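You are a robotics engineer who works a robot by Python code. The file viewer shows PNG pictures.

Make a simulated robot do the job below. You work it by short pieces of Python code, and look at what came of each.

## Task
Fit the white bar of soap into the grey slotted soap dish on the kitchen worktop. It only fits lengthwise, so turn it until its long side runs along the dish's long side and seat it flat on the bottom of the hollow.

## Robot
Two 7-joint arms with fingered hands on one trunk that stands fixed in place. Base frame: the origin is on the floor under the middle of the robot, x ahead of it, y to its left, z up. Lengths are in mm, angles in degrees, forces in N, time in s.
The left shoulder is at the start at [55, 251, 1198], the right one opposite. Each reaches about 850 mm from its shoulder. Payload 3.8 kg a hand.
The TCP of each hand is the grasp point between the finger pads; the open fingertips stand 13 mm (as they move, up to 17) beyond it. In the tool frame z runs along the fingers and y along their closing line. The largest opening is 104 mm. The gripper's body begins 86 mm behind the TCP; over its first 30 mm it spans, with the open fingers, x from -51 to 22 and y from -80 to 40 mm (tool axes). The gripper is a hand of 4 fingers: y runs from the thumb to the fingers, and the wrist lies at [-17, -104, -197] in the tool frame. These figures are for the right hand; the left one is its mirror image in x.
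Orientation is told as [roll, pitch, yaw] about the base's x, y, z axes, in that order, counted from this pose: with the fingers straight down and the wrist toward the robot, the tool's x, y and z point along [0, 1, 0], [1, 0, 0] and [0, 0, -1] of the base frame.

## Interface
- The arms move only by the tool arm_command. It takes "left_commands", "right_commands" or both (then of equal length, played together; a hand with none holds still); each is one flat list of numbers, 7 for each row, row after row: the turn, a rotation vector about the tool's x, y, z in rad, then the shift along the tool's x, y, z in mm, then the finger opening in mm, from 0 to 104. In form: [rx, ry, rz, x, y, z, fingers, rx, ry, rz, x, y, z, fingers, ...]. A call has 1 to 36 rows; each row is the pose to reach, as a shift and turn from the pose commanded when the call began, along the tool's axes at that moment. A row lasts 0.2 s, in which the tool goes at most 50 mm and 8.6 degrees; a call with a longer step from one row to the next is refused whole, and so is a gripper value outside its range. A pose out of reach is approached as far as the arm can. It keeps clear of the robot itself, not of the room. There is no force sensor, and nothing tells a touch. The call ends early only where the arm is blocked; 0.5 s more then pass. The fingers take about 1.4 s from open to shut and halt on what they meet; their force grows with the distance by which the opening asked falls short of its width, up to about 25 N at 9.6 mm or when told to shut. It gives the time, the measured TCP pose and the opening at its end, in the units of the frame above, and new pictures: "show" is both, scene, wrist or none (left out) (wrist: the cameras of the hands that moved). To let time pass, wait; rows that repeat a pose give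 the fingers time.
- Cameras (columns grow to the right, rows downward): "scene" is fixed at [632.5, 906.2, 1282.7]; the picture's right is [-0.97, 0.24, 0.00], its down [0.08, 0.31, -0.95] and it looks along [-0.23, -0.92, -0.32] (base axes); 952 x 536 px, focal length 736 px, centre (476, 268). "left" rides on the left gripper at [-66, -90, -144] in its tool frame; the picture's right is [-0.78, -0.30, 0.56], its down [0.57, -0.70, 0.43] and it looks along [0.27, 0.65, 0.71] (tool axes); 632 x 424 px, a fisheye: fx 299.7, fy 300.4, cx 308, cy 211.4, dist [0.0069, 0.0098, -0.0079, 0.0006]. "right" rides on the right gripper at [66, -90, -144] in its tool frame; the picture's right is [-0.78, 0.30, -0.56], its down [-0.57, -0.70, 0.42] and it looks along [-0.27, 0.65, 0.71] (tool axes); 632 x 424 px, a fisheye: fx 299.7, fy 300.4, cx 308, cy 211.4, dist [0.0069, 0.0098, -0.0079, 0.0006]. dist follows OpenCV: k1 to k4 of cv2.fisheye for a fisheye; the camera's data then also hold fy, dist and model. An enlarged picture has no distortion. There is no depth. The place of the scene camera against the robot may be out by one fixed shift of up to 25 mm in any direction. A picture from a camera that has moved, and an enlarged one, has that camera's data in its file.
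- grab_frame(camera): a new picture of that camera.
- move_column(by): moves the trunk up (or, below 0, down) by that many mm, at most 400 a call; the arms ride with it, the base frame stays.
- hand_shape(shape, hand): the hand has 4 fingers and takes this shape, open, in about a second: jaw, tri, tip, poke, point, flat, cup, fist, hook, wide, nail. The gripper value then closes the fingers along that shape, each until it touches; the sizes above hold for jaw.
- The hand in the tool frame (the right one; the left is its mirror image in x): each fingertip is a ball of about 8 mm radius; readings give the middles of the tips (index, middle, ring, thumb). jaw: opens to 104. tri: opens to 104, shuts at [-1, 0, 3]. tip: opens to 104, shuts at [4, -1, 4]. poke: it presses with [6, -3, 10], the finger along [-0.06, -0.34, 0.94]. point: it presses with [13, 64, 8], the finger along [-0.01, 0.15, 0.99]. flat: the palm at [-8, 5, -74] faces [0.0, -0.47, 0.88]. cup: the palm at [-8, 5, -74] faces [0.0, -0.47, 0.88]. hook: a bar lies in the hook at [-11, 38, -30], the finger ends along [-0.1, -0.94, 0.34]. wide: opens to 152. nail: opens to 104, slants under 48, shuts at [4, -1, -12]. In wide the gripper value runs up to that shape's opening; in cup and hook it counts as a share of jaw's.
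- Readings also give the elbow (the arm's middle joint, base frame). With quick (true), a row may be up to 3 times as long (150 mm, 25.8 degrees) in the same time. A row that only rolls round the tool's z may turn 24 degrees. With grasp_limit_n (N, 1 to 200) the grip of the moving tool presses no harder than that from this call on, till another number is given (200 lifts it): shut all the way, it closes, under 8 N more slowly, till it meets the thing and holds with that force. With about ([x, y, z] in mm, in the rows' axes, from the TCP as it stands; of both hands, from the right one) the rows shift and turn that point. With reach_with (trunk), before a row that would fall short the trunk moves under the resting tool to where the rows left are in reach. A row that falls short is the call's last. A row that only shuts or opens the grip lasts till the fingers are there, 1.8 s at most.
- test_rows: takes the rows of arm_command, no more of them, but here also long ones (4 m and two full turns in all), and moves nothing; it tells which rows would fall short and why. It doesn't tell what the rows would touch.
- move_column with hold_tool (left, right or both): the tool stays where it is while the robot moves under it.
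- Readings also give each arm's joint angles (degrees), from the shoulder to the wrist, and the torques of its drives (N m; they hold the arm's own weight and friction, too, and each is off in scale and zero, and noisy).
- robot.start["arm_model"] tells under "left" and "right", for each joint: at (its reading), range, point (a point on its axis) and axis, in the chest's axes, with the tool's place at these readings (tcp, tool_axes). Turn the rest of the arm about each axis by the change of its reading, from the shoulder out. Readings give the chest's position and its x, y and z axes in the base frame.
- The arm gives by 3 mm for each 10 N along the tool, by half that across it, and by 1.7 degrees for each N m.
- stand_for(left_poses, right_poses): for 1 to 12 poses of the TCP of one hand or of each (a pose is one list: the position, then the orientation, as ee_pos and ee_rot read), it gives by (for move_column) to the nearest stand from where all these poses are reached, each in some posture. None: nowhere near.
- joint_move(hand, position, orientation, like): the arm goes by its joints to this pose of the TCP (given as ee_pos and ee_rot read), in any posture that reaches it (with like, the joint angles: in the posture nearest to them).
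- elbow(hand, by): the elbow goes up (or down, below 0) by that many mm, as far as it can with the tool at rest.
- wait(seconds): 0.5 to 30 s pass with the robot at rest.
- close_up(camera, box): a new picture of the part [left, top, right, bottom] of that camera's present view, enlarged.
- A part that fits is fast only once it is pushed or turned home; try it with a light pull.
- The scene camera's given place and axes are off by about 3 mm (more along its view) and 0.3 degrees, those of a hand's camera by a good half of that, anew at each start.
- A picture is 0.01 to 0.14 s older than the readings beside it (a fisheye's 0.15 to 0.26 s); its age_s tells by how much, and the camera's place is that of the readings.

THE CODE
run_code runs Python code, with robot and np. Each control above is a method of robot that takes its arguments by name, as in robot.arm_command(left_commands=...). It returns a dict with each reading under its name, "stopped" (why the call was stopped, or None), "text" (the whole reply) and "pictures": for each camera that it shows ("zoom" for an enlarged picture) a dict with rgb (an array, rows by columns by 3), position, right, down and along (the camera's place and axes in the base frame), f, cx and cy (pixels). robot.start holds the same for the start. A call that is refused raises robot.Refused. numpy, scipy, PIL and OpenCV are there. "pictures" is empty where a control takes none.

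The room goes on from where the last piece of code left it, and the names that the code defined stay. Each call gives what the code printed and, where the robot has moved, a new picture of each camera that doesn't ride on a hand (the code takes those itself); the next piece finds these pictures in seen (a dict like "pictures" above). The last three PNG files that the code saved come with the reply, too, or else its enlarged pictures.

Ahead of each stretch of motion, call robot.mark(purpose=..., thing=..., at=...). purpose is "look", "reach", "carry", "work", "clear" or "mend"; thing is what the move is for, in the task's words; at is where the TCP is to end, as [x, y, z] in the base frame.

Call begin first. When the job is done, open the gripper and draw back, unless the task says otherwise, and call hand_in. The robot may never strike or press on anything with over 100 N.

Request:
begin()

```text
The code runs in /workdir/runs/start0.
time: 0.0
left_ee_pos: [375.5, 476.1, 1153.3]
left_ee_rot: [0.0, 0.0, 0.0]
left_gripper_width: 103.6
left_shape: jaw
left_fingertips: [[-11.3, 59.2, 3.0], [11.5, 60.4, 3.9], [34.1, 60.0, -0.5], [0.2, -59.5, 0.8]]
left_joint angles: [-2.7, 77.0, 50.7, 121.4, 84.6, -98.9, 21.3]
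left_joint torques: [5.97, 8.66, 5.43, 0.29, -0.49, 0.62, 0.07]
left_elbow: [64.3, 570.4, 1146.4]
right_ee_pos: [428.5, 56.2, 1203.6]
right_ee_rot: [0.0, 0.1, 0.1]
right_gripper_width: 103.5
right_shape: jaw
right_fingertips: [[11.6, 58.6, 2.6], [-11.7, 60.4, 4.7], [-35.6, 58.5, -0.4], [0.2, -60.3, 0.2]]
right_joint angles: [121.4, 6.3, -78.2, 100.8, -99.0, 102.2, -87.5]
right_joint torques: [19.7, 3.32, 6.66, -1.58, -0.6, 0.0, 0.02]
right_elbow: [345.2, -256.5, 1348.3]
trunk travel left (down, up): [-350.0, 406.0]
chest position: [37.6, 1.7, 1199.1]
chest axes: [[0.9955, 0.0002, -0.0949], [-0.0004, 1.0, -0.0017], [0.0949, 0.0017, 0.9955]]
at 0 s; pictures: scene
```

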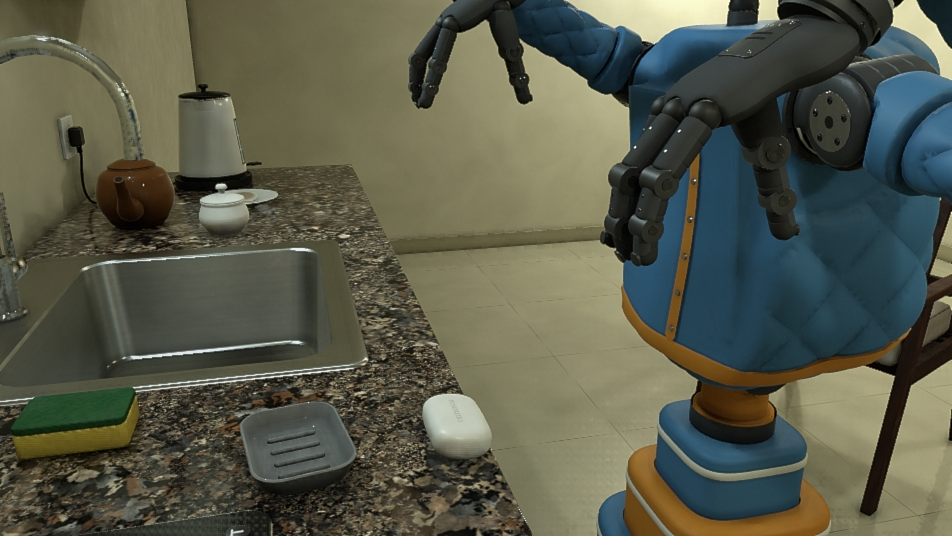

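```python
from PIL import Image
import numpy as np, json
print({k:(v if k not in('pictures',) else None) for k,v in robot.start.items() if k!='text'})
p=robot.start['pictures']['scene']
print({k:v for k,v in p.items() if k!='rgb'})
z=robot.close_up(camera='scene',box=[220,360,520,520])
zz=z['pictures']['zoom']; print({k:v for k,v in zz.items() if k!='rgb'}, zz['rgb'].shape)
Image.fromarray(zz['rgb']).save('z0.png')
L0=robot.grab_frame(camera='left')['pictures']['left']; R0=robot.grab_frame(camera='right')['pictures']['right']
print({k:v for k,v in L0.items() if k!='rgb'});print({k:v for k,v in R0.items() if k!='rgb'})
Image.fromarray(L0['rgb']).save('L0.png');Image.fromarray(R0['rgb']).save('R0.png')
```

```text
{'stopped': None, 'time': 0.0, 'left_ee_pos': [375.5, 476.1, 1153.3], 'left_ee_rot': [0.0, 0.0, 0.0], 'left_gripper_width': 103.6, 'left_shape': 'jaw', 'left_fingertips': [[-11.3, 59.2, 3.0], [11.5, 60.4, 3.9], [34.1, 60.0, -0.5], [0.2, -59.5, 0.8]], 'left_joint angles': [-2.7, 77.0, 50.7, 121.4, 84.6, -98.9, 21.3], 'left_joint torques': [5.97, 8.66, 5.43, 0.29, -0.49, 0.62, 0.07], 'left_elbow': [64.3, 570.4, 1146.4], 'right_ee_pos': [428.5, 56.2, 1203.6], 'right_ee_rot': [0.0, 0.1, 0.1], 'right_gripper_width': 103.5, 'right_shape': 'jaw', 'right_fingertips': [[11.6, 58.6, 2.6], [-11.7, 60.4, 4.7], [-35.6, 58.5, -0.4], [0.2, -60.3, 0.2]], 'right_joint angles': [121.4, 6.3, -78.2, 100.8, -99.0, 102.2, -87.5], 'right_joint torques': [19.7, 3.32, 6.66, -1.58, -0.6, 0.0, 0.02], 'right_elbow': [345.2, -256.5, 1348.3], 'trunk travel left (down, up)': [-350.0, 406.0], 'chest position': [37.6, 1.7, 1199.1], 'chest axes': [[0.9955, 0.0002, -0.0949], [-0.0004, 1.0, -0.0017], [0.0949, 0.0017, 0.9955]], 'pictures': None, 'arm_model': {'left': {'at': [-2.72, 76.97, 50.66, 121.43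, 84.56, -98.86, 21.29], 'range': [[-66.0, 170.0], [-23.0, 147.0], [-147.0, 147.0], [2.0, 144.0], [-164.0, 164.0], [-115.0, 115.0], [-172.0, 172.0]], 'point': [[16.6, 179.6, 0.9], [16.6, 248.6, 1.1], [15.6, 342.9, -20.6], [33.0, 568.0, -49.6], [97.8, 560.9, 25.9], [214.0, 488.0, 174.7], [251.2, 488.1, 134.1]], 'axis': [[0.0002, -1.0, -0.0017], [0.999, 0.0002, -0.0448], [0.0102, -0.9746, 0.2236], [0.745, -0.1417, -0.6518], [-0.5744, 0.3604, -0.7349], [-0.267, -0.9312, -0.248], [-0.676, -0.0025, 0.7369]], 'slides': [False, False, False, False, False, False, False], 'tcp': [336.9, 471.8, -10.9], 'tool_axes': [[-0.0006, 1.0, 0.0028], [0.9953, 0.0003, 0.0964], [0.0964, 0.0028, -0.9953]]}, 'right': {'at': [121.36, 6.26, -78.24, 100.79, -98.97, 102.21, -87.51], 'range': [[-66.0, 170.0], [-23.0, 147.0], [-147.0, 147.0], [2.0, 144.0], [-164.0, 164.0], [-115.0, 115.0], [-172.0, 172.0]], 'point': [[16.7, -183.6, 0.3], [16.7, -252.7, 0.2], [98.7, -263.3, 50.5], [289.5, -259.3, 174.5], [297.4, -164.1, 203.3], [262.2, 33.4, 229.5], [299.3, 33.5, 189.0]], 'axis': [[0.0002, -1.0, -0.0017], [0.5227, 0.0015, -0.8525], [0.8475, -0.1098, 0.5194], [-0.5306, -0.2041, 0.8227], [-0.1741, 0.9761, 0.1299], [-0.7367, -0.0415, -0.6749], [0.6755, 0.0019, -0.7374]], 'slides': [False, False, False, False, False, False, False], 'tcp': [385.0, 50.7, 43.9], 'tool_axes': [[0.0001, 1.0, 0.0027], [0.9954, -0.0004, 0.0957], [0.0957, 0.0027, -0.9954]]}}}
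{'position': array([ 632.5,  906.2, 1282.7]), 'right': array([-0.9712,  0.2383,  0.    ]), 'down': array([ 0.0752,  0.3062, -0.949 ]), 'along': array([-0.2262, -0.9216, -0.3153]), 'f': 736.3, 'cx': 476.0, 'cy': 268.0, 'age_s': 0.026}
{'position': array([ 632.5,  906.2, 1282.7]), 'right': array([-0.9712,  0.2383,  0.    ]), 'down': array([ 0.0752,  0.3062, -0.949 ]), 'along': array([-0.2262, -0.9216, -0.3153]), 'f': 2336.6, 'cx': 812.4, 'cy': -277.8, 'age_s': 0.026} (536, 952, 3)
{'position': array([ 286.8,  408.7, 1297.3]), 'right': array([-0.2974, -0.7764, -0.5556]), 'down': array([-0.7015,  0.5725, -0.4245]), 'along': array([ 0.6477,  0.2635, -0.7149]), 'f': 299.7, 'cx': 308.0, 'cy': 211.4, 'fy': 300.4, 'dist': array([ 0.0069,  0.0098, -0.0079,  0.0006]), 'model': 'fisheye', 'age_s': 0.178}
{'position': array([ 337.3,  120.1, 1346.7]), 'right': array([ 0.2976, -0.7752,  0.5572]), 'down': array([-0.7036, -0.5726, -0.4209]), 'along': array([ 0.6453, -0.2668, -0.7158]), 'f': 299.7, 'cx': 308.0, 'cy': 211.4, 'fy': 300.4, 'dist': array([ 0.0069,  0.0098, -0.0079,  0.0006]), 'model': 'fisheye', 'age_s': 0.219}
at 0 s; pictures: z0.png, L0.png, R0.png
```

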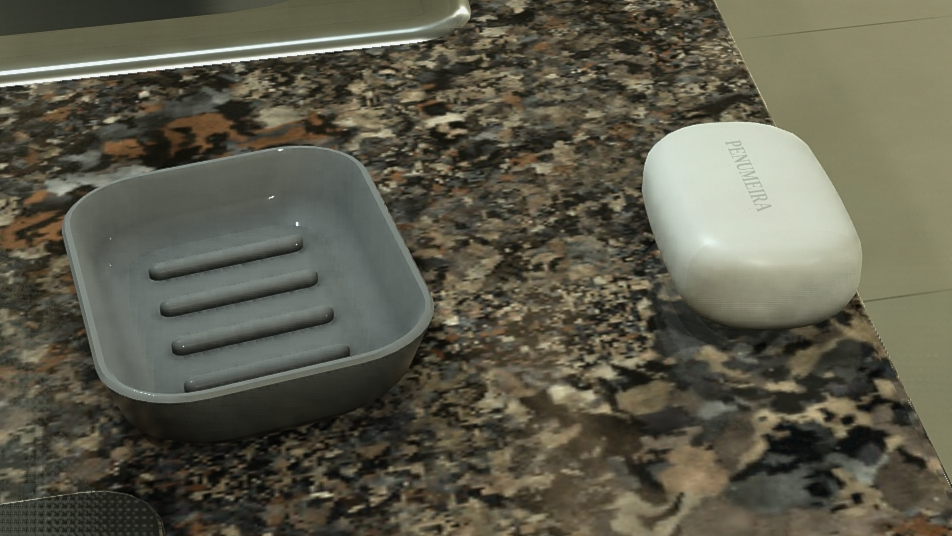

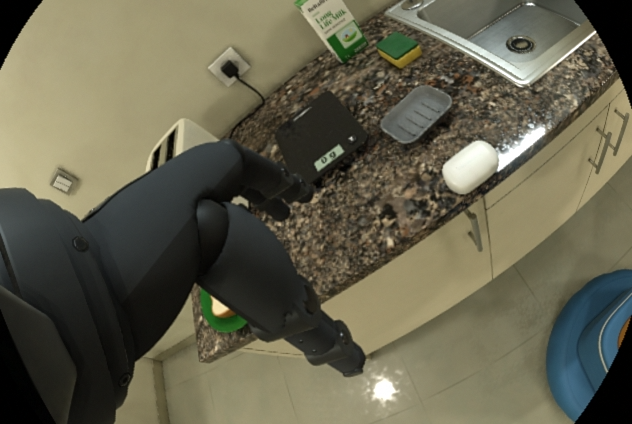

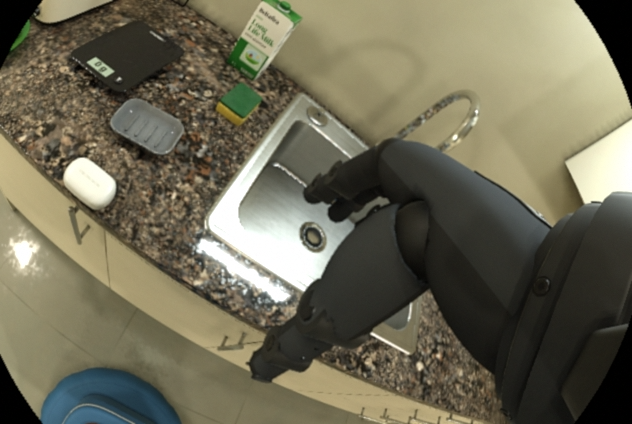

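```python
ZS=zz
ZL=robot.close_up(camera='left',box=[365,75,525,205])['pictures']['zoom']
ZR=robot.close_up(camera='right',box=[45,85,205,220])['pictures']['zoom']
for n,z in (('ZL',ZL),('ZR',ZR)):
    print({k:v for k,v in z.items() if k!='rgb'}, z['rgb'].shape)
    Image.fromarray(z['rgb']).save(n+'.png')
```

```text
{'position': array([ 286.8,  408.7, 1297.3]), 'right': array([-0.2974, -0.7764, -0.5556]), 'down': array([-0.7015,  0.5725, -0.4245]), 'along': array([ 0.6477,  0.2635, -0.7149]), 'f': 821.9, 'cx': -158.4, 'cy': 572.3, 'age_s': 0.178} (632, 632, 3)
{'position': array([ 337.3,  120.1, 1346.7]), 'right': array([ 0.2976, -0.7752,  0.5572]), 'down': array([-0.7036, -0.5726, -0.4209]), 'along': array([ 0.6453, -0.2668, -0.7158]), 'f': 670.4, 'cx': 871.5, 'cy': 511.9, 'age_s': 0.219} (632, 632, 3)
at 0 s; pictures: ZL.png, ZR.png
```

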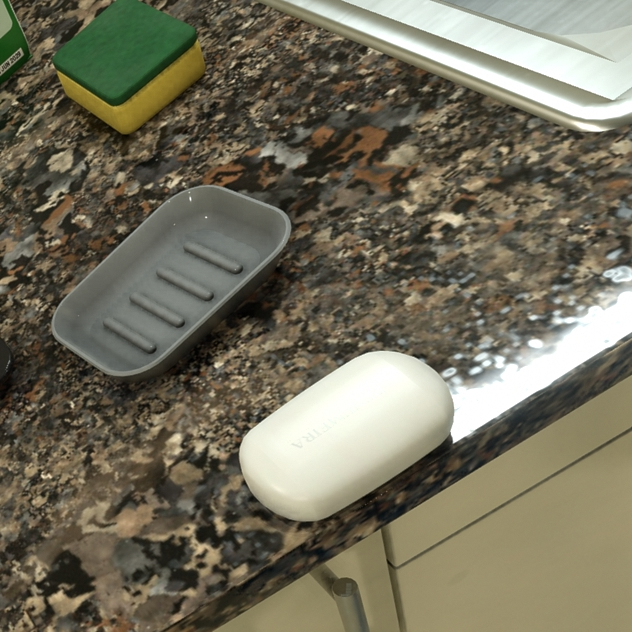

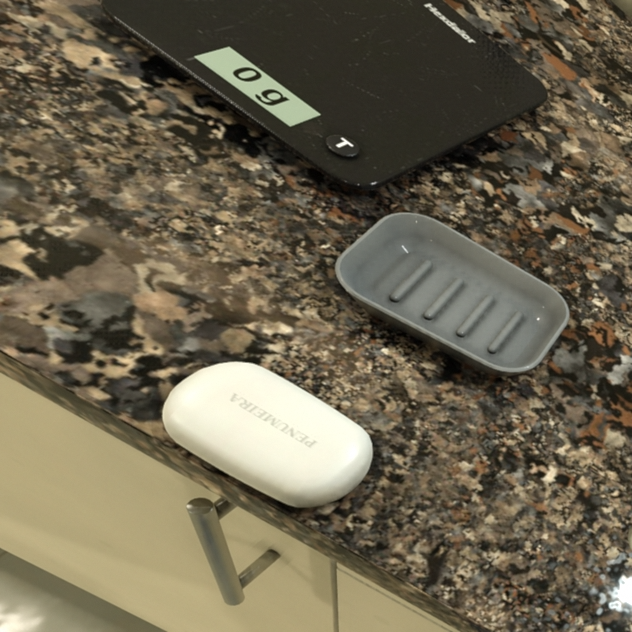

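```python
def ray(c,u,v):
    d=c['along']+c['right']*(u-c['cx'])/c['f']+c['down']*(v-c['cy'])/c.get('fy',c['f'])
    return np.array(c['position'],float),d/np.linalg.norm(d)
def tri(obs):
    A=np.zeros((3,3));b=np.zeros(3);rs=[]
    for c,u,v in obs:
        o,d=ray(c,u,v);M=np.eye(3)-np.outer(d,d);A+=M;b+=M@o;rs.append((o,M))
    x=np.linalg.solve(A,b)
    return x.round(1),[round(float(np.linalg.norm(M@(x-o))),1) for o,M in rs]
def proj(c,P):
    P=np.atleast_2d(P)-c['position']
    z=P@c['along']
    return np.stack([c['cx']+c['f']*(P@c['right'])/z,c['cy']+c.get('fy',c['f'])*(P@c['down'])/z],-1)
def onz(c,u,v,z):
    o,d=ray(c,u,v);return o+d*(z-o[2])/d[2]
l=[(106,322),(155,349),(133,296),(183,323),(159,271),(212,297),(186,245),(242,270)]
r=[(428,263),(393,299),(459,281),(427,317),(490,297),(460,334),(519,314),(491,351)]
s=[(184,386),(349,351),(172,347),(333,314),(161,309),(318,277),(150,272),(302,241)]
for a,b,c in zip(l,r,s):
    print(tri([(ZL,*a),(ZR,*b)]),tri([(ZL,*a),(ZR,*b),(ZS,*c)]))
print('A',tri([(ZL,294,446),(ZR,234,398)]),tri([(ZL,294,446),(ZR,234,398),(ZS,765,210)]))
print('P',tri([(ZR,311,445),(ZS,733,143)]))
```

```text
(array([662. , 329.9, 922.4]), [0.2, 0.2]) (array([669. , 332.1, 912.7]), [4.4, 2.3, 3.1])
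(array([620.4, 322.2, 923.9]), [0.1, 0.1]) (array([625.9, 324.6, 913.5]), [5.2, 2.4, 4.9])
(array([664.6, 309.3, 923. ]), [0.5, 0.5]) (array([672.4, 311.2, 912.5]), [4.8, 2.5, 3.4])
(array([624.4, 302.1, 923. ]), [0.0, 0.0]) (array([629.5, 304.1, 913.2]), [5.0, 2.2, 5.0])
(array([669.2, 289.4, 922.3]), [0.3, 0.3]) (array([676.1, 290.8, 912.7]), [4.5, 2.1, 3.5])
(array([628.3, 281.9, 922.2]), [0.3, 0.3]) (array([632.8, 283.4, 913.3]), [4.5, 2.3, 4.8])
(array([672.4, 269.1, 922.2]), [0.7, 0.7]) (array([679.3, 270. , 912.8]), [4.5, 2.1, 3.2])
(array([631.2, 261.6, 922.2]), [0.3, 0.3]) (array([636.1, 262.6, 913.4]), [4.3, 2.2, 4.2])
A (array([504. , 315.4, 944. ]), [1.4, 1.4]) (array([505.6, 317.5, 936.6]), [5.0, 0.8, 4.7])
P (array([504.9, 279. , 934.5]), [1.2, 1.2])
at 0 s; pictures: none, as the robot has not moved
```

```python
import cv2
from scipy.optimize import least_squares
from scipy.spatial.transform import Rotation as Rot
pts=np.array([tri([(ZL,*a),(ZR,*b)])[0] for a,b in zip(l,r)])
def res(sh):
    c=dict(ZS);c['position']=ZS['position']+sh
    return np.r_[(proj(c,pts)-np.array(s)).ravel(), sh*0.1]
o=least_squares(res,np.zeros(3));print(o.x,o.fun.round(1))
# upscale views for picking
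def crop(c,box,k,name):
    im=Image.fromarray(c['rgb']).crop(box);im=im.resize((im.width*k,im.height*k),Image.BICUBIC);im.save(name)
S2=robot.close_up(camera='scene',box=[400,385,530,470])['pictures']['zoom']
L2=robot.close_up(camera='left',box=[435,130,510,200])['pictures']['zoom']
R2=robot.close_up(camera='right',box=[55,150,125,220])['pictures']['zoom']
for n,z in (('S2',S2),('L2',L2),('R2',R2)):
    Image.fromarray(z['rgb']).save(n+'.png')
```

```text
[ -3.52096009 -43.10482179 -11.52649033] [ 2.3  5.9  1.5 -3.2  4.6 -0.6 -1.6 -2.7 -0.9  1.2 -4.3 -0.6 -0.4  0.6
 -1.7 -0.8 -0.4 -4.3 -1.2]
at 0 s; pictures: S2.png, L2.png, R2.png
```

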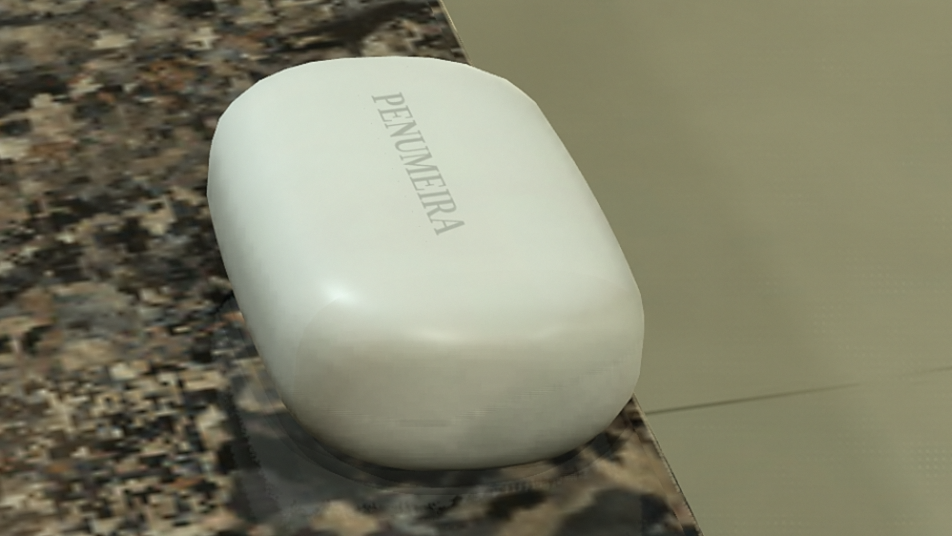

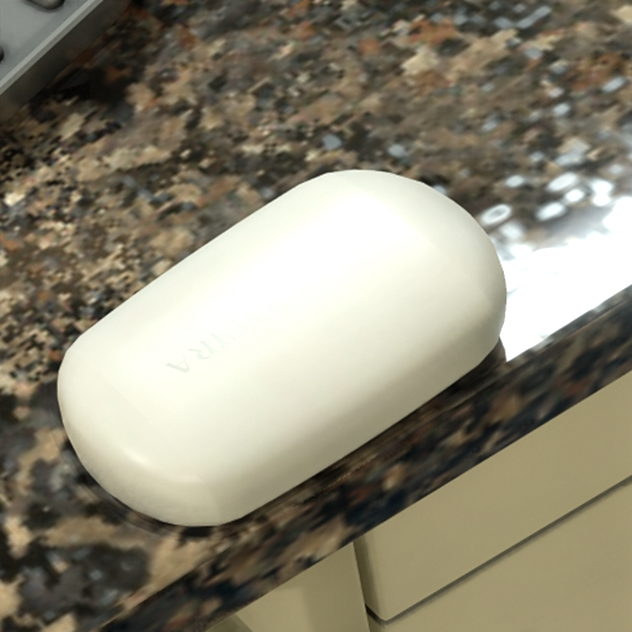

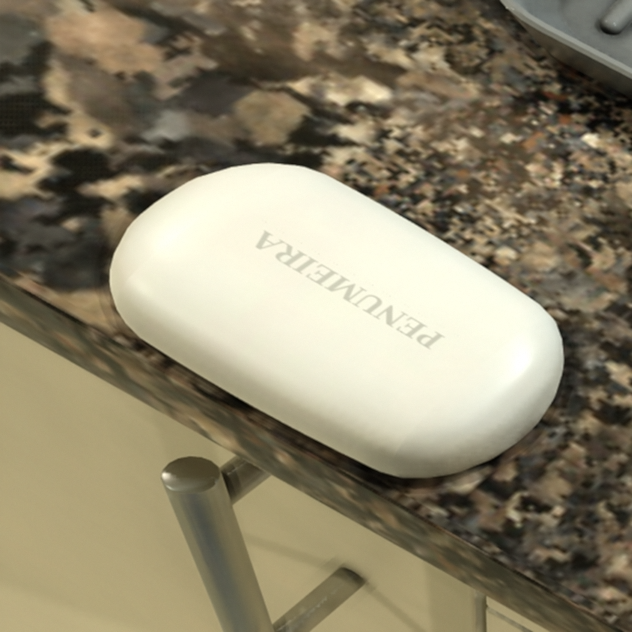

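```python
sl=[(58,400),(62,360),(80,338),(140,300),(200,261),(260,220),(300,188),(325,174),(355,170),(400,175),(440,193),(480,225),(500,262),(506,300),(500,340),(480,363),(420,400),(360,437),(300,474),(240,516),(215,525),(175,524),(130,508),(90,478),(68,440)]
sr=[(109,280),(115,250),(135,215),(175,186),(220,168),(265,163),(305,168),(360,194),(420,231),(480,267),(530,297),(555,322),(564,355),(558,395),(535,428),(490,458),(450,474),(410,478),(380,472),(320,442),(260,408),(200,374),(145,341),(120,315)]
ss=[(207,190),(211,145),(222,113),(258,81),(310,62),(390,56),(465,63),(505,78),(537,103),(575,165),(610,228),(640,290),(644,330),(640,375),(625,408),(590,440),(540,459),(470,468),(400,469),(350,459),(310,435),(280,400),(250,335),(222,265)]
def sup(P,ctr,R,a,b,c,n1,n2):
    Q=(P-ctr)@R
    return ((np.abs(Q[...,0]/a)**n1+np.abs(Q[...,1]/b)**n1)**(n2/n1)+np.abs(Q[...,2]/c)**n2)**(1/n2)
def silres(cam,pp,ctr,R,a,b,c,n1,n2,sh=np.zeros(3)):
    out=[]
    for u,v in pp:
        o,d=ray(cam,u,v);o=o+sh
        t0=(ctr-o)@d;t=t0+np.linspace(-70,70,281)
        P=o+t[:,None]*d;f=sup(P,ctr,R,a,b,c,n1,n2);i=f.argmin()
        out.append((f[i]-1)/f[i]*20)
    return np.array(out)
def rs(x):
    ctr=x[:3];R=Rot.from_euler('z',x[3],degrees=True).as_matrix();sh=x[9:12]
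    c=dict(ZS);c['position']=ZS['position']+sh
    return np.r_[silres(L2,sl,ctr,R,*x[4:9]),silres(R2,sr,ctr,R,*x[4:9]),silres(S2,ss,ctr,R,*x[4:9],sh=sh),(proj(c,pts)-np.array(s)).ravel()*0.15,sh*0.05]
o=least_squares(rs,[503,295,928,0,28,45,15,3.5,3,0,-10,0],diff_step=1e-4,x_scale=1)
print(o.x.round(2),np.std(o.fun));print(o.fun.round(1))
soapfit=o.x.copy()
S3=robot.close_up(camera='scene',box=[220,395,400,500])['pictures']['zoom']
L3=robot.close_up(camera='left',box=[375,75,460,150])['pictures']['zoom']
R3=robot.close_up(camera='right',box=[105,90,190,162])['pictures']['zoom']
for n,z in (('S3',S3),('L3',L3),('R3',R3)):
    Image.fromarray(z['rgb']).save(n+'.png')
```

```text
[ 5.0310e+02  2.9549e+02  9.3068e+02  1.1800e+00  2.6840e+01  4.3290e+01
  1.7720e+01  3.9000e+00  2.7300e+00 -4.3700e+00 -2.3300e+01  6.5000e-01] 0.6355777253838087
[-0.5  0.9  1.1 -0.2 -0.7 -0.7  0.4  0.7  0.2 -0.1  0.1 -0.2 -1.3 -1.4
 -0.2  0.  -1.1 -1.5 -1.8 -0.4 -0.3 -0.7 -0.1  0.4 -0.4 -0.3 -0.7  0.2
  0.5 -0.  -0.4  0.  -0.2 -0.6 -0.6 -0.  -0.2 -0.7  0.1  0.9  0.3  0.3
  1.2  1.6  1.3  1.   0.9  1.1  0.6  0.4  0.2  0.3  0.4  0.8  0.4 -0.5
 -0.5 -0.2 -0.3 -0.2  0.5  0.4  0.3  0.1  0.3  0.6  0.4 -0.2 -0.5 -0.3
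 -0.   0.1  0.3  0.5  0.5 -0.4 -0.7  0.9 -0.2 -0.8 -0.4  0.2  0.2 -1.1
  0.1  0.3  0.3 -0.6  0.2 -0.2 -1.2  0. ]
at 0 s; pictures: S3.png, L3.png, R3.png
```

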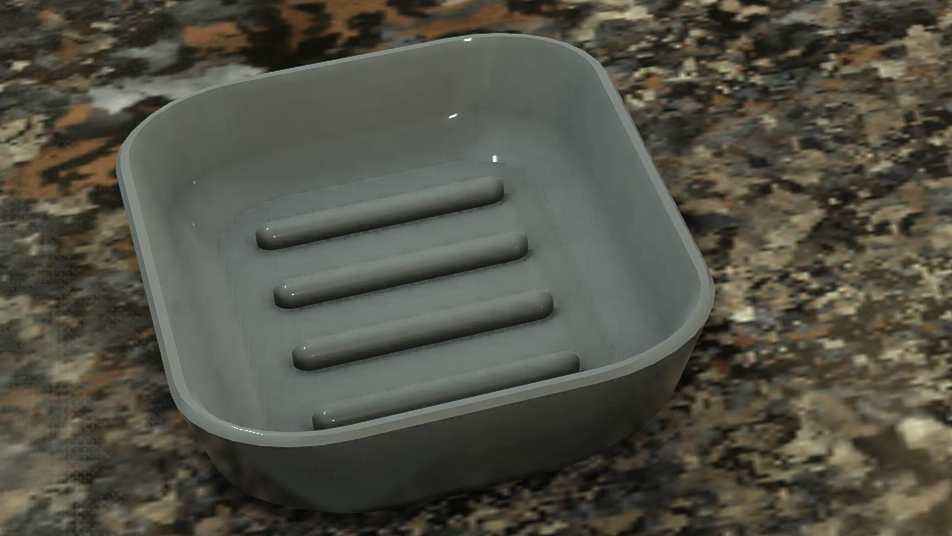

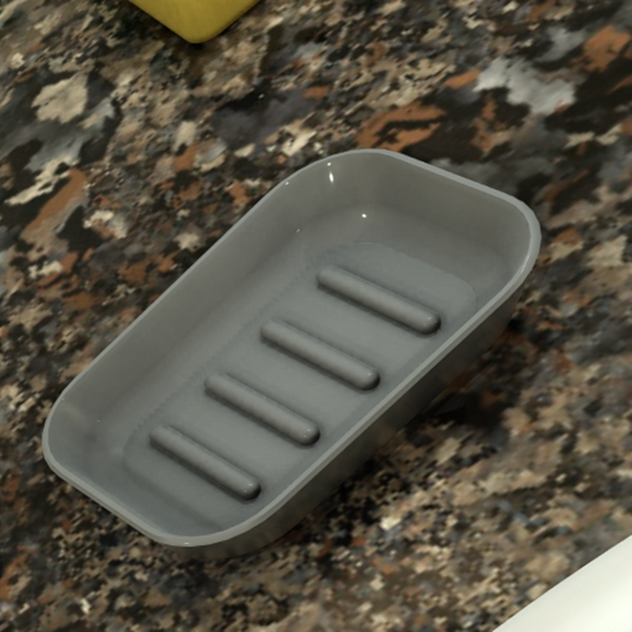

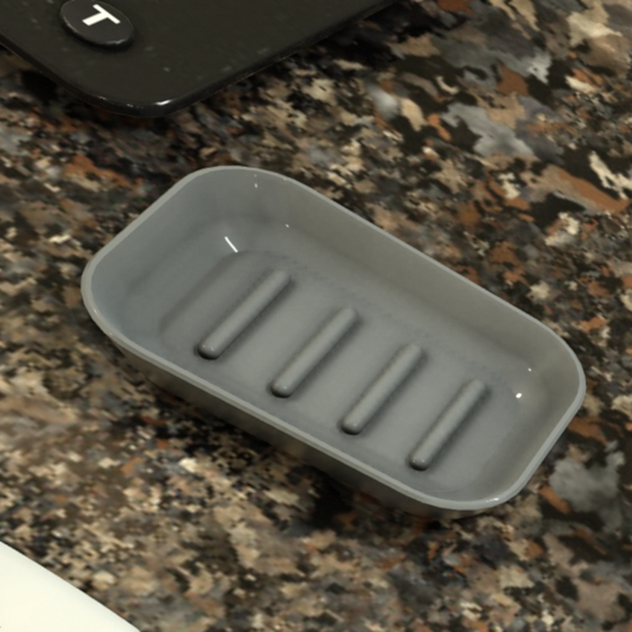

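```python
dl=[(43,440),(50,412),(70,386),(150,308),(220,240),(285,179),(320,159),(360,150),(400,153),(460,176),(515,198),(535,214),(541,240),(532,272),(510,298),(440,358),(360,430),(270,514),(235,536),(195,547),(160,543),(110,513),(60,478),(46,460)]
dr=[(81,288),(87,265),(130,222),(180,180),(205,168),(235,166),(275,173),(310,189),(400,240),(480,286),(545,323),(572,348),(585,380),(580,406),(550,452),(520,494),(495,506),(460,510),(425,504),(390,488),(300,439),(200,384),(125,344),(95,320)]
ds=[(117,168),(124,142),(150,115),(190,95),(300,66),(440,39),(500,33),(555,39),(590,55),(605,72),(650,160),(700,255),(714,295),(700,328),(665,355),(620,374),(500,404),(380,435),(310,446),(260,445),(215,434),(185,414),(169,385),(145,285),(122,195)]
def rr(Q,a,b,r):
    q=np.abs(Q)-np.array([a-r,b-r]);return np.linalg.norm(np.maximum(q,0),axis=-1)+np.minimum(q.max(-1),0)-r
def rimres(cam,pp,x,sh=np.zeros(3)):
    c=dict(cam);c['position']=cam['position']+sh
    P=np.array([onz(c,u,v,x[2]) for u,v in pp]);R=Rot.from_euler('z',x[3],degrees=True).as_matrix()
    return rr(((P-x[:3])@R)[:,:2],*x[4:7])
o=least_squares(lambda x:np.r_[rimres(L3,dl,x),rimres(R3,dr,x)],[646,295,945,10,38,60,20]);print('hands only',o.x.round(1),o.fun.std())
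def rs(x):
    sh=x[7:10];c=dict(ZS);c['position']=ZS['position']+sh
    return np.r_[rimres(L3,dl,x),rimres(R3,dr,x),rimres(S3,ds,x,sh),(proj(c,pts)-np.array(s)).ravel()*0.15,sh*0.05]
o=least_squares(rs,[646,295,945,10,38,60,20,0,-10,0]);print(o.x.round(1),o.fun.std())
dishfit=o.x.copy()
# worktop height by plane sweep between the hand cameras
def ortho(cam,z,x0,x1,y0,y1,k=3,sh=np.zeros(3)):
    xs=np.arange(x1,x0,-1/k);ys=np.arange(y1,y0,-1/k)
    X,Y=np.meshgrid(xs,ys,indexing='ij');P=np.stack([X,Y,np.full_like(X,z)],-1).reshape(-1,3)
    uv=proj(cam,P-sh).reshape(*X.shape,2).astype(np.float32)
    return cv2.remap(cam['rgb'],uv[...,0],uv[...,1],cv2.INTER_LINEAR)
for box in [(540,590,250,340),(490,570,350,400),(600,680,200,235)]:
    best=[]
    for z in np.arange(900,935,1.):
        a=cv2.GaussianBlur(ortho(ZL,z,*box).mean(-1),(0,0),2);b=cv2.GaussianBlur(ortho(ZR,z,*box).mean(-1),(0,0),2)
        best.append((np.corrcoef(a.ravel(),b.ravel())[0,1].round(3),z))
    print(box,sorted(best)[-3:])
Image.fromarray(np.hstack([ortho(ZL,917,450,720,200,400),ortho(ZR,917,450,720,200,400)])).save('o.png')
```

```text
hands only [647.8 295.7 937.4   9.1  43.8  61.3  24.4] 0.5963144285438432
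[647.3 295.7 937.9   9.3  43.7  61.3  24.6  -3.6 -22.    1.2] 0.5588293704951796
(540, 590, 250, 340) [(np.float64(0.275), np.float64(902.0)), (np.float64(0.28), np.float64(901.0)), (np.float64(0.283), np.float64(900.0))]
(490, 570, 350, 400) [(np.float64(0.725), np.float64(918.0)), (np.float64(0.747), np.float64(916.0)), (np.float64(0.755), np.float64(917.0))]
(600, 680, 200, 235) [(np.float64(0.661), np.float64(914.0)), (np.float64(0.672), np.float64(916.0)), (np.float64(0.693), np.float64(915.0))]
at 0 s; pictures: o.png
```

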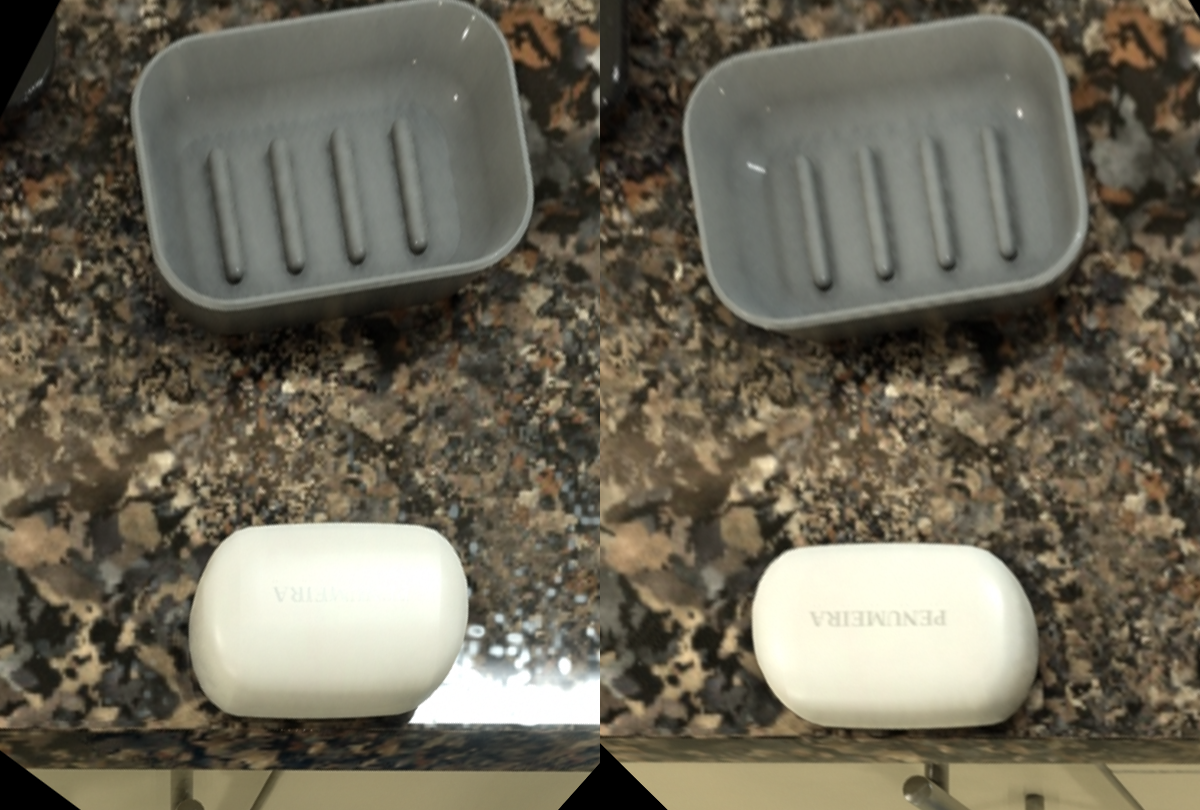

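```python
R0=np.array([[0,1,0],[1,0,0],[0,0,-1]],float).T
def Rm(rpy): return Rot.from_euler('xyz',rpy,degrees=True).as_matrix()@R0
cmd={'p':np.array(robot.start['left_ee_pos'],float),'R':Rm(robot.start['left_ee_rot']),'g':104.}
def mkrows(poses):
    rows=[]
    for p,rpy,g in poses:
        R=Rm(rpy)
        rows+=list(Rot.from_matrix(cmd['R'].T@R).as_rotvec())+list(cmd['R'].T@(np.array(p,float)-cmd['p']))+[float(g)]
    return [float(v) for v in rows]
def brief(r):
    for k in ('stopped','time','left_ee_pos','left_ee_rot','left_gripper_width','left_shape','left_fingertips','left_joint angles','left_joint torques','left_elbow','chest position'):
        print(k,r.get(k))
def go(poses,**kw):
    r=robot.arm_command(left_commands=mkrows(poses),**kw)
    p,rpy,g=poses[-1];cmd.update(p=np.array(p,float),R=Rm(rpy),g=g)
    brief(r);return r
t=robot.test_rows(left_commands=mkrows([([503,295,1000],[0,0,1],78),([503,295,944],[0,0,1],78),([503,295,990],[0,0,1],50),([647,296,990],[0,0,9.3],50),([647,296,952],[0,0,9.3],50),([600,330,1080],[0,0,9.3],70)]))
print(t['text'])
```

```text
every row is in reach
left fingertips at the last pose, as now bent (base frame): [[659.0, 326.0, 1078.0], [656.0, 349.0, 1077.0], [652.0, 373.0, 1081.0], [540.0, 319.0, 1080.0]]
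at 0 s; pictures: scene
```

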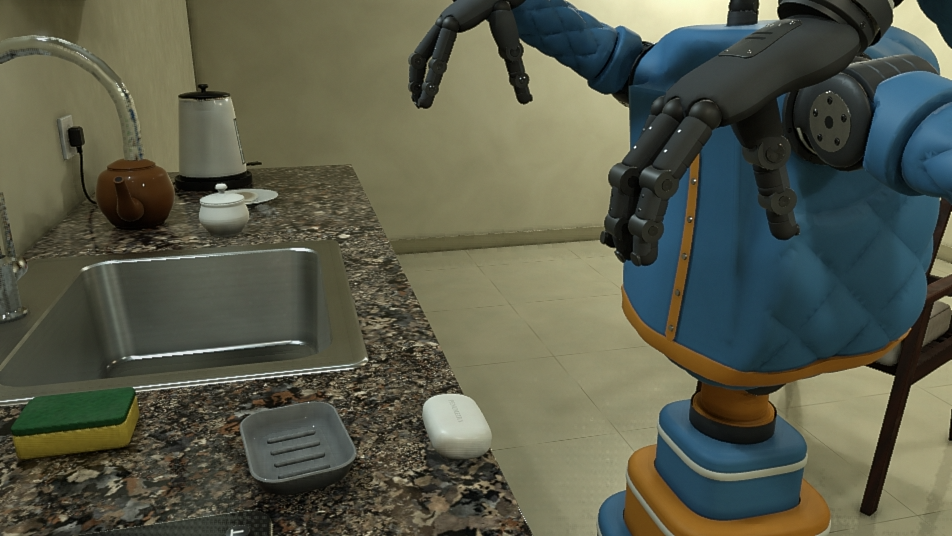

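```python
def mj(t): return 10*t**3-15*t**4+6*t**5
def ease(t): return 0.5-0.5*np.cos(np.pi*t)
def bez(P,t):
    P=[np.array(p,float) for p in P]
    while len(P)>1: P=[a*(1-t)+b*t for a,b in zip(P[:-1],P[1:])]
    return P[0]
def path(P,n,rpy0,rpy1,g0,g1):
    tt=np.linspace(0,1,400);Q=np.array([bez(P,t) for t in tt]);S=np.r_[0,np.cumsum(np.linalg.norm(np.diff(Q,axis=0),axis=1))];S/=S[-1]
    out=[]
    for i in range(1,n+1):
        e=ease(i/n);out.append((bez(P,np.interp(e,S,tt)),np.array(rpy0)*(1-e)+np.array(rpy1)*e,g0*(1-e)+g1*e))
    return out
robot.mark(purpose='reach',thing='white bar of soap',at=[503,295,944])
r=robot.hand_shape(shape='tri',hand='left');brief(r)
r=go(path([cmd['p'],[503,295,1090],[503,295,985]],11,[0,0,0],[0,0,1],104,76),show='both')
W1=r['pictures']['left'];Image.fromarray(W1['rgb']).save('W1.png')
```

```text
stopped None
time 0.9
left_ee_pos [375.6, 476.0, 1153.0]
left_ee_rot [-0.1, 0.0, 0.0]
left_gripper_width 103.9
left_shape tri
left_fingertips [[-11.3, 59.2, 3.0], [11.5, 60.4, 3.9], [30.5, -7.6, -49.0], [0.2, -59.5, 0.8]]
left_joint angles [-2.7, 76.9, 50.6, 121.4, 84.6, -98.9, 21.3]
left_joint torques [5.86, 8.71, 5.23, 0.16, -0.42, 0.62, 0.1]
left_elbow [64.3, 570.4, 1146.4]
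chest position [37.6, 1.7, 1199.1]
stopped None
time 4.3
left_ee_pos [503.5, 293.6, 988.0]
left_ee_rot [0.1, 0.2, 1.1]
left_gripper_width 77.0
left_shape tri
left_fingertips [[-11.3, 46.6, 3.8], [10.6, 45.9, 3.8], [30.3, -7.3, -54.1], [0.9, -46.1, 2.5]]
left_joint angles [-42.5, 124.0, 35.5, 123.6, 58.9, -48.9, 79.1]
left_joint torques [12.2, 3.72, 6.6, -1.15, -0.8, 0.11, 0.18]
left_elbow [214.8, 506.5, 1312.0]
chest position [38.9, 1.3, 1200.8]
at 4 s; pictures: scene, W1.png
```

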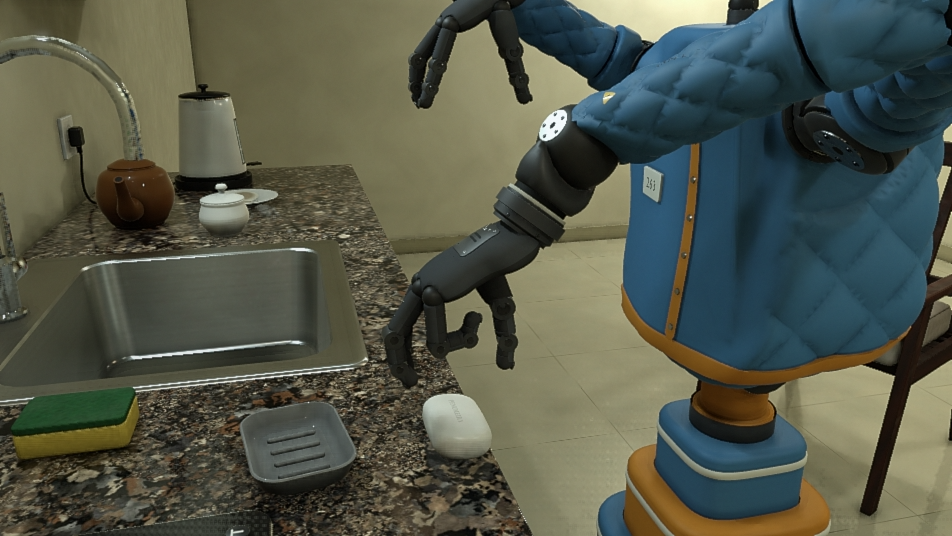

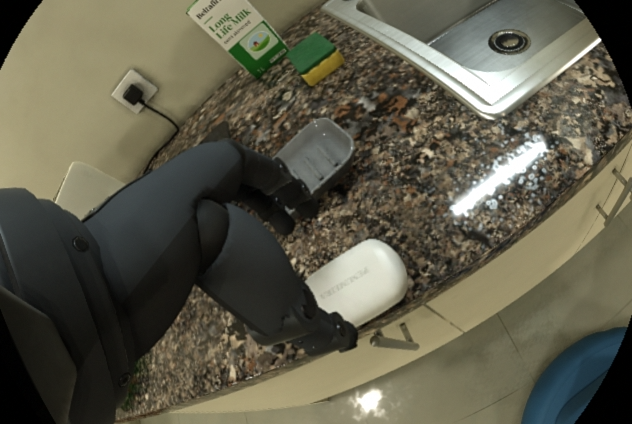

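```python
rr_=robot.close_up(camera='left',box=[260,100,430,350]);print({k:v for k,v in rr_.items() if k not in('pictures',)})
W1z=rr_['pictures']['zoom'];print({k:v for k,v in W1z.items() if k!='rgb'})
W1s=robot.close_up(camera='left',box=[290,225,420,355])['pictures']['zoom']
S4=robot.close_up(camera='scene',box=[340,300,570,470])['pictures']['zoom']
SH=np.array([-3.8,-22.5,1.0])
def shifted(c):
    c=dict(c);c['position']=c['position']+SH;return c
def soap_pts(ctr,R,a=26.84,b=43.3,c=16,n1=3.9,n2=2.8):
    th,ph=np.meshgrid(np.linspace(-np.pi,np.pi,90),np.linspace(-np.pi/2,np.pi/2,41))
    f=lambda v,n:np.sign(v)*np.abs(v)**(2/n)
    Q=np.stack([a*f(np.cos(ph),n2)*f(np.cos(th),n1),b*f(np.cos(ph),n2)*f(np.sin(th),n1),c*f(np.sin(ph),n2)],-1).reshape(-1,3)
    return Q@R.T+ctr
def rim_pts(x):
    a,b,r=x[4:7];P=[]
    for k,(sx,sy) in enumerate([(1,1),(-1,1),(-1,-1),(1,-1)]):
        for t in np.linspace(k*np.pi/2,(k+1)*np.pi/2,12):P.append([sx*(a-r)+r*np.cos(t),sy*(b-r)+r*np.sin(t),0])
    return np.array(P)@Rot.from_euler('z',x[3],degrees=True).as_matrix().T+x[:3]
def Rz(a): return Rot.from_euler('z',a,degrees=True).as_matrix()
def overlay(c,name,soap=None,dish=None,tips=None):
    im=np.ascontiguousarray(c['rgb']).copy()
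    if soap is not None:
        h=cv2.convexHull(proj(c,soap).astype(np.float32));cv2.polylines(im,[h.round().astype(np.int32)],True,(255,0,0),1)
    if dish is not None: cv2.polylines(im,[proj(c,dish).round().astype(np.int32)],True,(0,255,0),1)
    if tips is not None:
        for t in tips:
            u=proj(c,t)[0];rad=8*c['f']/((t-c['position'])@c['along']);cv2.circle(im,tuple(int(v) for v in u.round()),int(rad),(0,255,255),1)
    Image.fromarray(im).save(name)
def tipsw(r): return np.array(r['left_fingertips'])@Rm(r['left_ee_rot']).T+np.array(r['left_ee_pos'])
SP=soap_pts(np.array([503.1,295.5,931]),Rz(1.2))
overlay(W1z,'a.png',SP,rim_pts(dishfit),tipsw(r));overlay(W1s,'b.png',SP,None,None);overlay(shifted(S4),'c.png',SP,rim_pts(dishfit),tipsw(r))
```

```text
{'stopped': None, 'text': '2.24 times; it has an f, cx and cy of its own', '2.24 times; it has an f, cx and cy of its own': ''}
{'position': array([ 415.6,  224.5, 1132.7]), 'right': array([-0.2822, -0.7813, -0.5567]), 'down': array([-0.7132,  0.5589, -0.4229]), 'along': array([ 0.6416,  0.2778, -0.715 ]), 'f': 672.7, 'cx': 217.7, 'cy': 276.9, 'age_s': 0.188}
at 4 s; pictures: a.png, b.png, c.png
```

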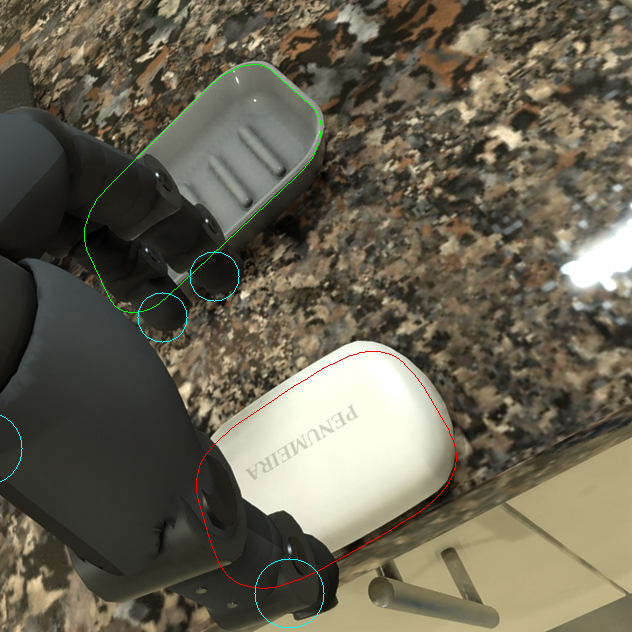

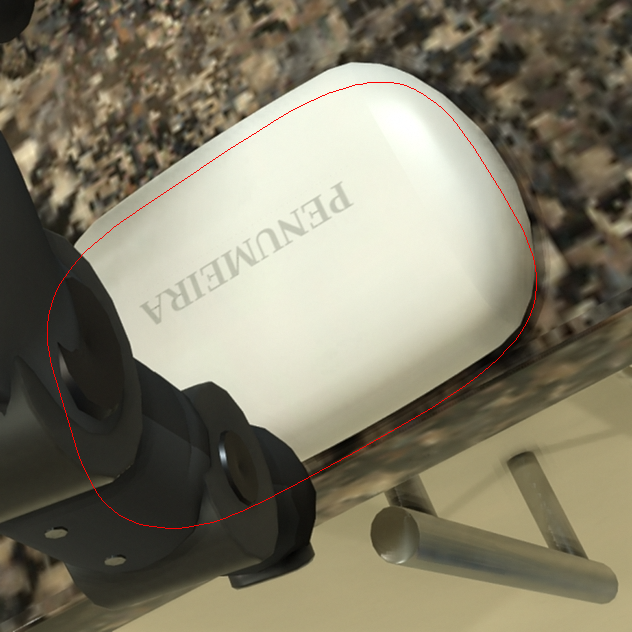

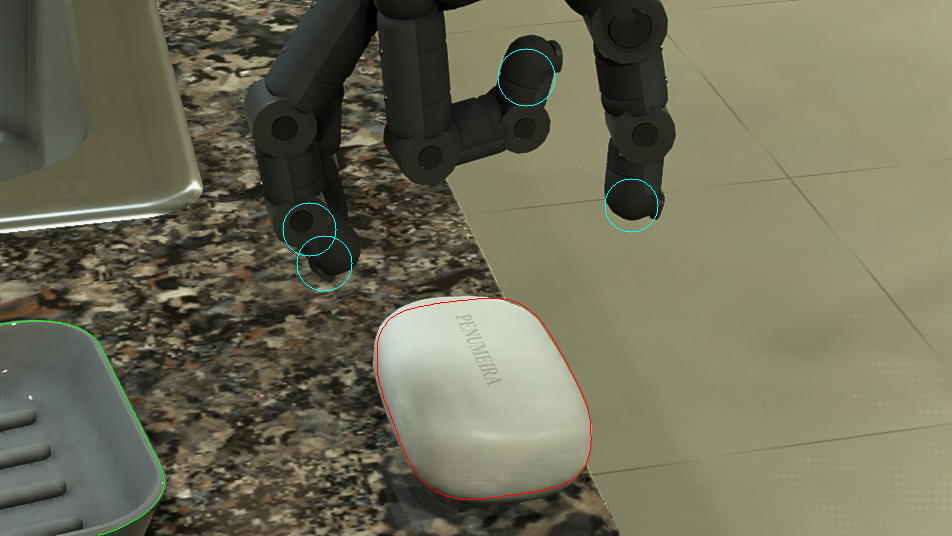

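```python
r_now=robot.grab_frame(camera='left');print({k:v for k,v in r_now.items() if k!='pictures'})
W1d=robot.close_up(camera='left',box=[265,110,365,210])['pictures']['zoom']
Image.fromarray(W1d['rgb']).save('a.png');Image.fromarray(W1s['rgb']).save('b.png')
S5=robot.close_up(camera='scene',box=[375,300,535,390])['pictures']['zoom'];Image.fromarray(S5['rgb']).save('c.png')
```

```text
{'stopped': None, 'text': 'taken', 'taken': ''}
at 4 s; pictures: a.png, b.png, c.png
```

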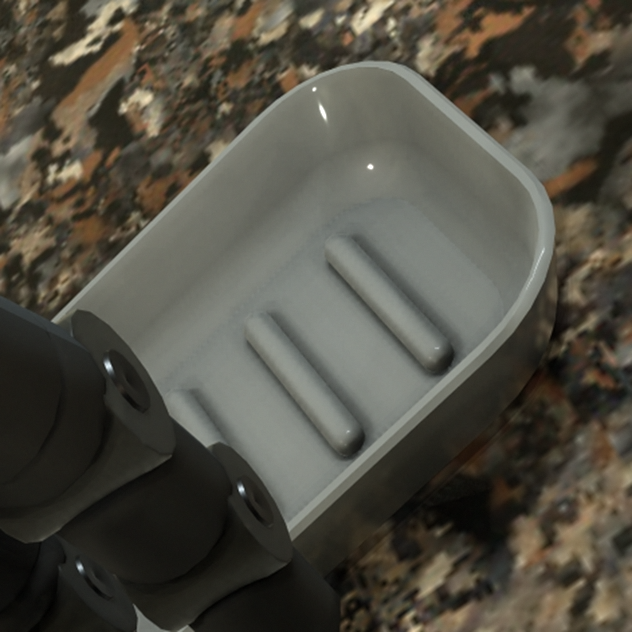

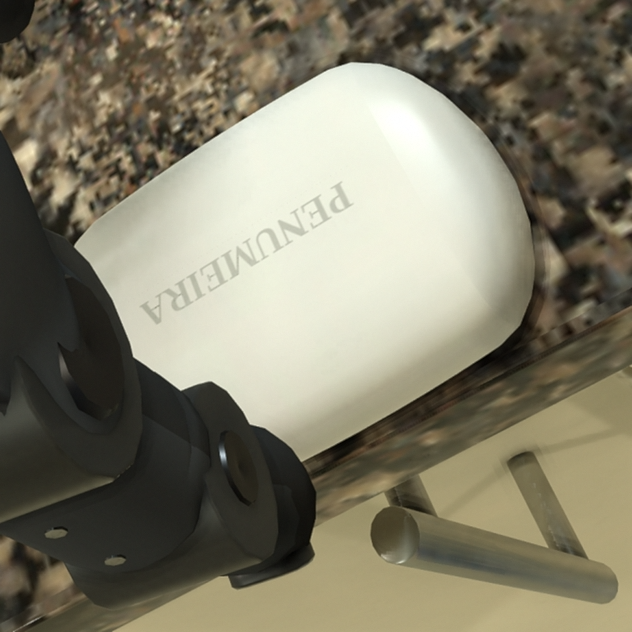

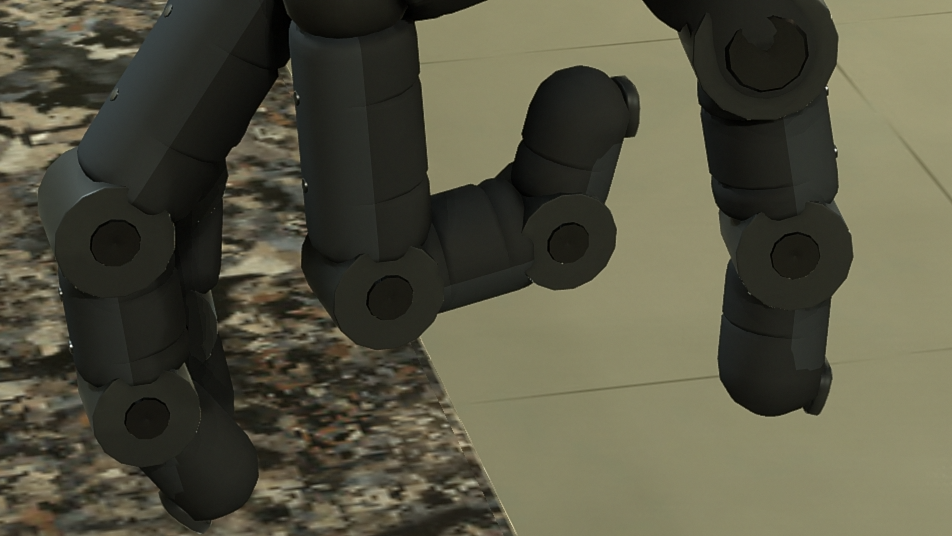

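```python
sw=[(78,240),(92,222),(150,185),(220,143),(290,99),(330,71),(352,62),(380,64),(410,76),(445,98),(485,135),(515,180),(531,225),(534,280),(528,310),(520,328),(500,348),(440,383),(380,417),(310,457)]
dw=[(55,319),(120,254),(200,173),(275,102),(305,80),(345,64),(380,61),(405,65),(425,80),(480,128),(525,167),(545,190),(555,225),(551,265),(535,298),(505,341),(440,402),(370,468),(295,538)]
def adj(c,e):
    c=dict(c);M=np.array([c['right'],c['down'],c['along']]).T
    c['position']=c['position']+M@e[:3];M2=M@Rot.from_rotvec(np.radians(e[3:6])).as_matrix()
    c['right'],c['down'],c['along']=M2.T;return c
def mmres(c,P,uv):
    o,d=ray(c,*uv);v=P-o;v=v-d*(v@d);return np.array([v@c['right'],v@c['down']])
def silres2(cam,pp,ctr,R,a,b,c,n1,n2):
    D=np.array([ray(cam,u,v)[1] for u,v in pp]);o=cam['position']
    t=((ctr-o)@D.T)[:,None]+np.linspace(-70,70,561)[None]
    P=o+t[...,None]*D[:,None,:];f=sup(P,ctr,R,a,b,c,n1,n2);i=f.argmin(1);k=np.arange(len(D));Pm=P[k,i];fm=f[k,i]
    g=np.stack([(sup(Pm+0.01*e,ctr,R,a,b,c,n1,n2)-fm)/0.01 for e in np.eye(3)],-1)
    return (fm-1)/np.linalg.norm(g,axis=1)
feat=[]
for a,b,c in zip(l,r_ if False else [(428,263),(393,299),(459,281),(427,317),(490,297),(460,334),(519,314),(491,351)],s):
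    feat.append([('L',ZL,a),('R',ZR,b),('S',ZS,c)])
feat=[f for f in feat]
# lettering
feat.append([('L',W1s,(160,325)),('R',R2,(257,249)),('S',S2,(464,223)),('L',L2,(187,372))])
feat.append([('L',W1s,(353,203)),('R',R2,(432,349)),('S',S2,(401,93))])
feat.append([('L',W1s,(343,182)),('R',R2,(443,337)),('S',S2,(373,96))])
feat.append([('L',W1s,(392,537)),('R',R2,(191,473)),('L',ZL,(345,587))])
T1=tipsw(r)
tipobs=[(T1[3],(772,364)),(T1[2],(579,118)),(T1[1],(206,468))]
P0=np.array([tri([(c,*uv) for k,c,uv in f if k!='S'])[0] for f in feat])
def rs(x):
    E={'L':x[0:6],'R':x[6:12],'S':x[12:18]};sp=x[18:27];d=x[27:34];P=x[34:].reshape(-1,3)
    out=[E['L'][:3]/1.7,E['L'][3:]/0.17,E['R'][:3]/1.7,E['R'][3:]/0.17,E['S'][:3]/14,E['S'][3:]/0.3]
    for k,c,pp in (('L',L2,sl),('R',R2,sr),('S',S2,ss),('L',W1s,sw)):
        out.append(silres2(adj(c,E[k]),pp,sp[:3],Rz(sp[3]),*sp[4:9])/1.0)
    for k,c,pp in (('L',L3,dl),('R',R3,dr),('S',S3,ds),('L',W1d,dw)):
        out.append(rimres(adj(c,E[k]),pp,d)/1.0)
    for i,(f,p) in enumerate(zip(feat,P)):
        for k,c,uv in f: out.append(mmres(adj(c,E[k]),p,uv)/(1.2 if i<8 else 0.4))
    for p,uv in tipobs: out.append(mmres(adj(S5,E['S']),p,uv)/1.5)
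    return np.concatenate(out)
x0=np.r_[np.zeros(18),soapfit[:9],dishfit[:7],P0.ravel()]
o=least_squares(rs,x0,x_scale=1,max_nfev=40)
np.set_printoptions(suppress=True,linewidth=150)
X=o.x;print('L',X[:6].round(2),'R',X[6:12].round(2),'S',X[12:18].round(2));print('soap',X[18:27].round(1));print('dish',X[27:34].round(1));print(X[34:].reshape(-1,3).round(1));print(o.fun.std(),o.fun[-6:])
EL,ER,ES=X[0:6],X[6:12],X[12:18];soapfit=X[18:27].copy();dishfit=X[27:34].copy()
for box in [(490,570,350,400),(600,680,200,235),(545,590,230,300)]:
  for A,B in ((adj(ZL,EL),adj(ZR,ER)),(adj(ZL,EL),adj(W1z,EL))):
    best=[]
    for z in np.arange(905,930,0.5):
        a=cv2.GaussianBlur(ortho(A,z,*box).mean(-1),(0,0),2);b=cv2.GaussianBlur(ortho(B,z,*box).mean(-1),(0,0),2)
        best.append((float(np.corrcoef(a.ravel(),b.ravel())[0,1].round(3)),float(z)))
    print(box,sorted(best)[-2:])
SP=soap_pts(soapfit[:3],Rz(soapfit[3]),*soapfit[4:])
overlay(adj(W1z,EL),'a.png',SP,rim_pts(dishfit),T1);overlay(adj(S4,ES),'c.png',SP,rim_pts(dishfit),T1)
```

```text
L [-0.26  2.99 -1.58  0.09 -0.02 -0.21] R [-0.13 -0.73  2.51 -0.01  0.07 -0.09] S [-4.95 -5.39 15.28 -0.01  0.16  0.14]
soap [505.3 295.2 926.    1.3  26.7  43.1  12.8   3.8   5.3]
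dish [650.5 295.6 934.2   9.5  44.2  61.9  25. ]
[[666.2 329.8 918.3]
 [623.9 322.5 918.9]
 [669.6 309.2 918.1]
 [627.3 302.2 918.6]
 [673.2 289.1 918.3]
 [630.6 281.8 918.7]
 [676.4 268.6 918.4]
 [633.9 261.2 918.7]
 [502.7 313.8 941.2]
 [503.5 273.4 941.2]
 [507.7 273.6 941.3]
 [479.3 322.9 842.5]]
0.5700450620186437 [ 0.46134597  0.01764581  0.2547593   0.47558324 -0.13187354  0.41328953]
(490, 570, 350, 400) [(0.987, 911.5), (0.99, 912.0)]
(490, 570, 350, 400) [(0.18, 910.5), (0.18, 911.0)]
(600, 680, 200, 235) [(0.77, 912.5), (0.771, 912.0)]
(600, 680, 200, 235) [(0.759, 912.0), (0.76, 911.5)]
(545, 590, 230, 300) [(0.659, 912.5), (0.661, 913.0)]
(545, 590, 230, 300) [(0.707, 911.0), (0.71, 911.5)]
at 4 s; pictures: a.png, c.png
```

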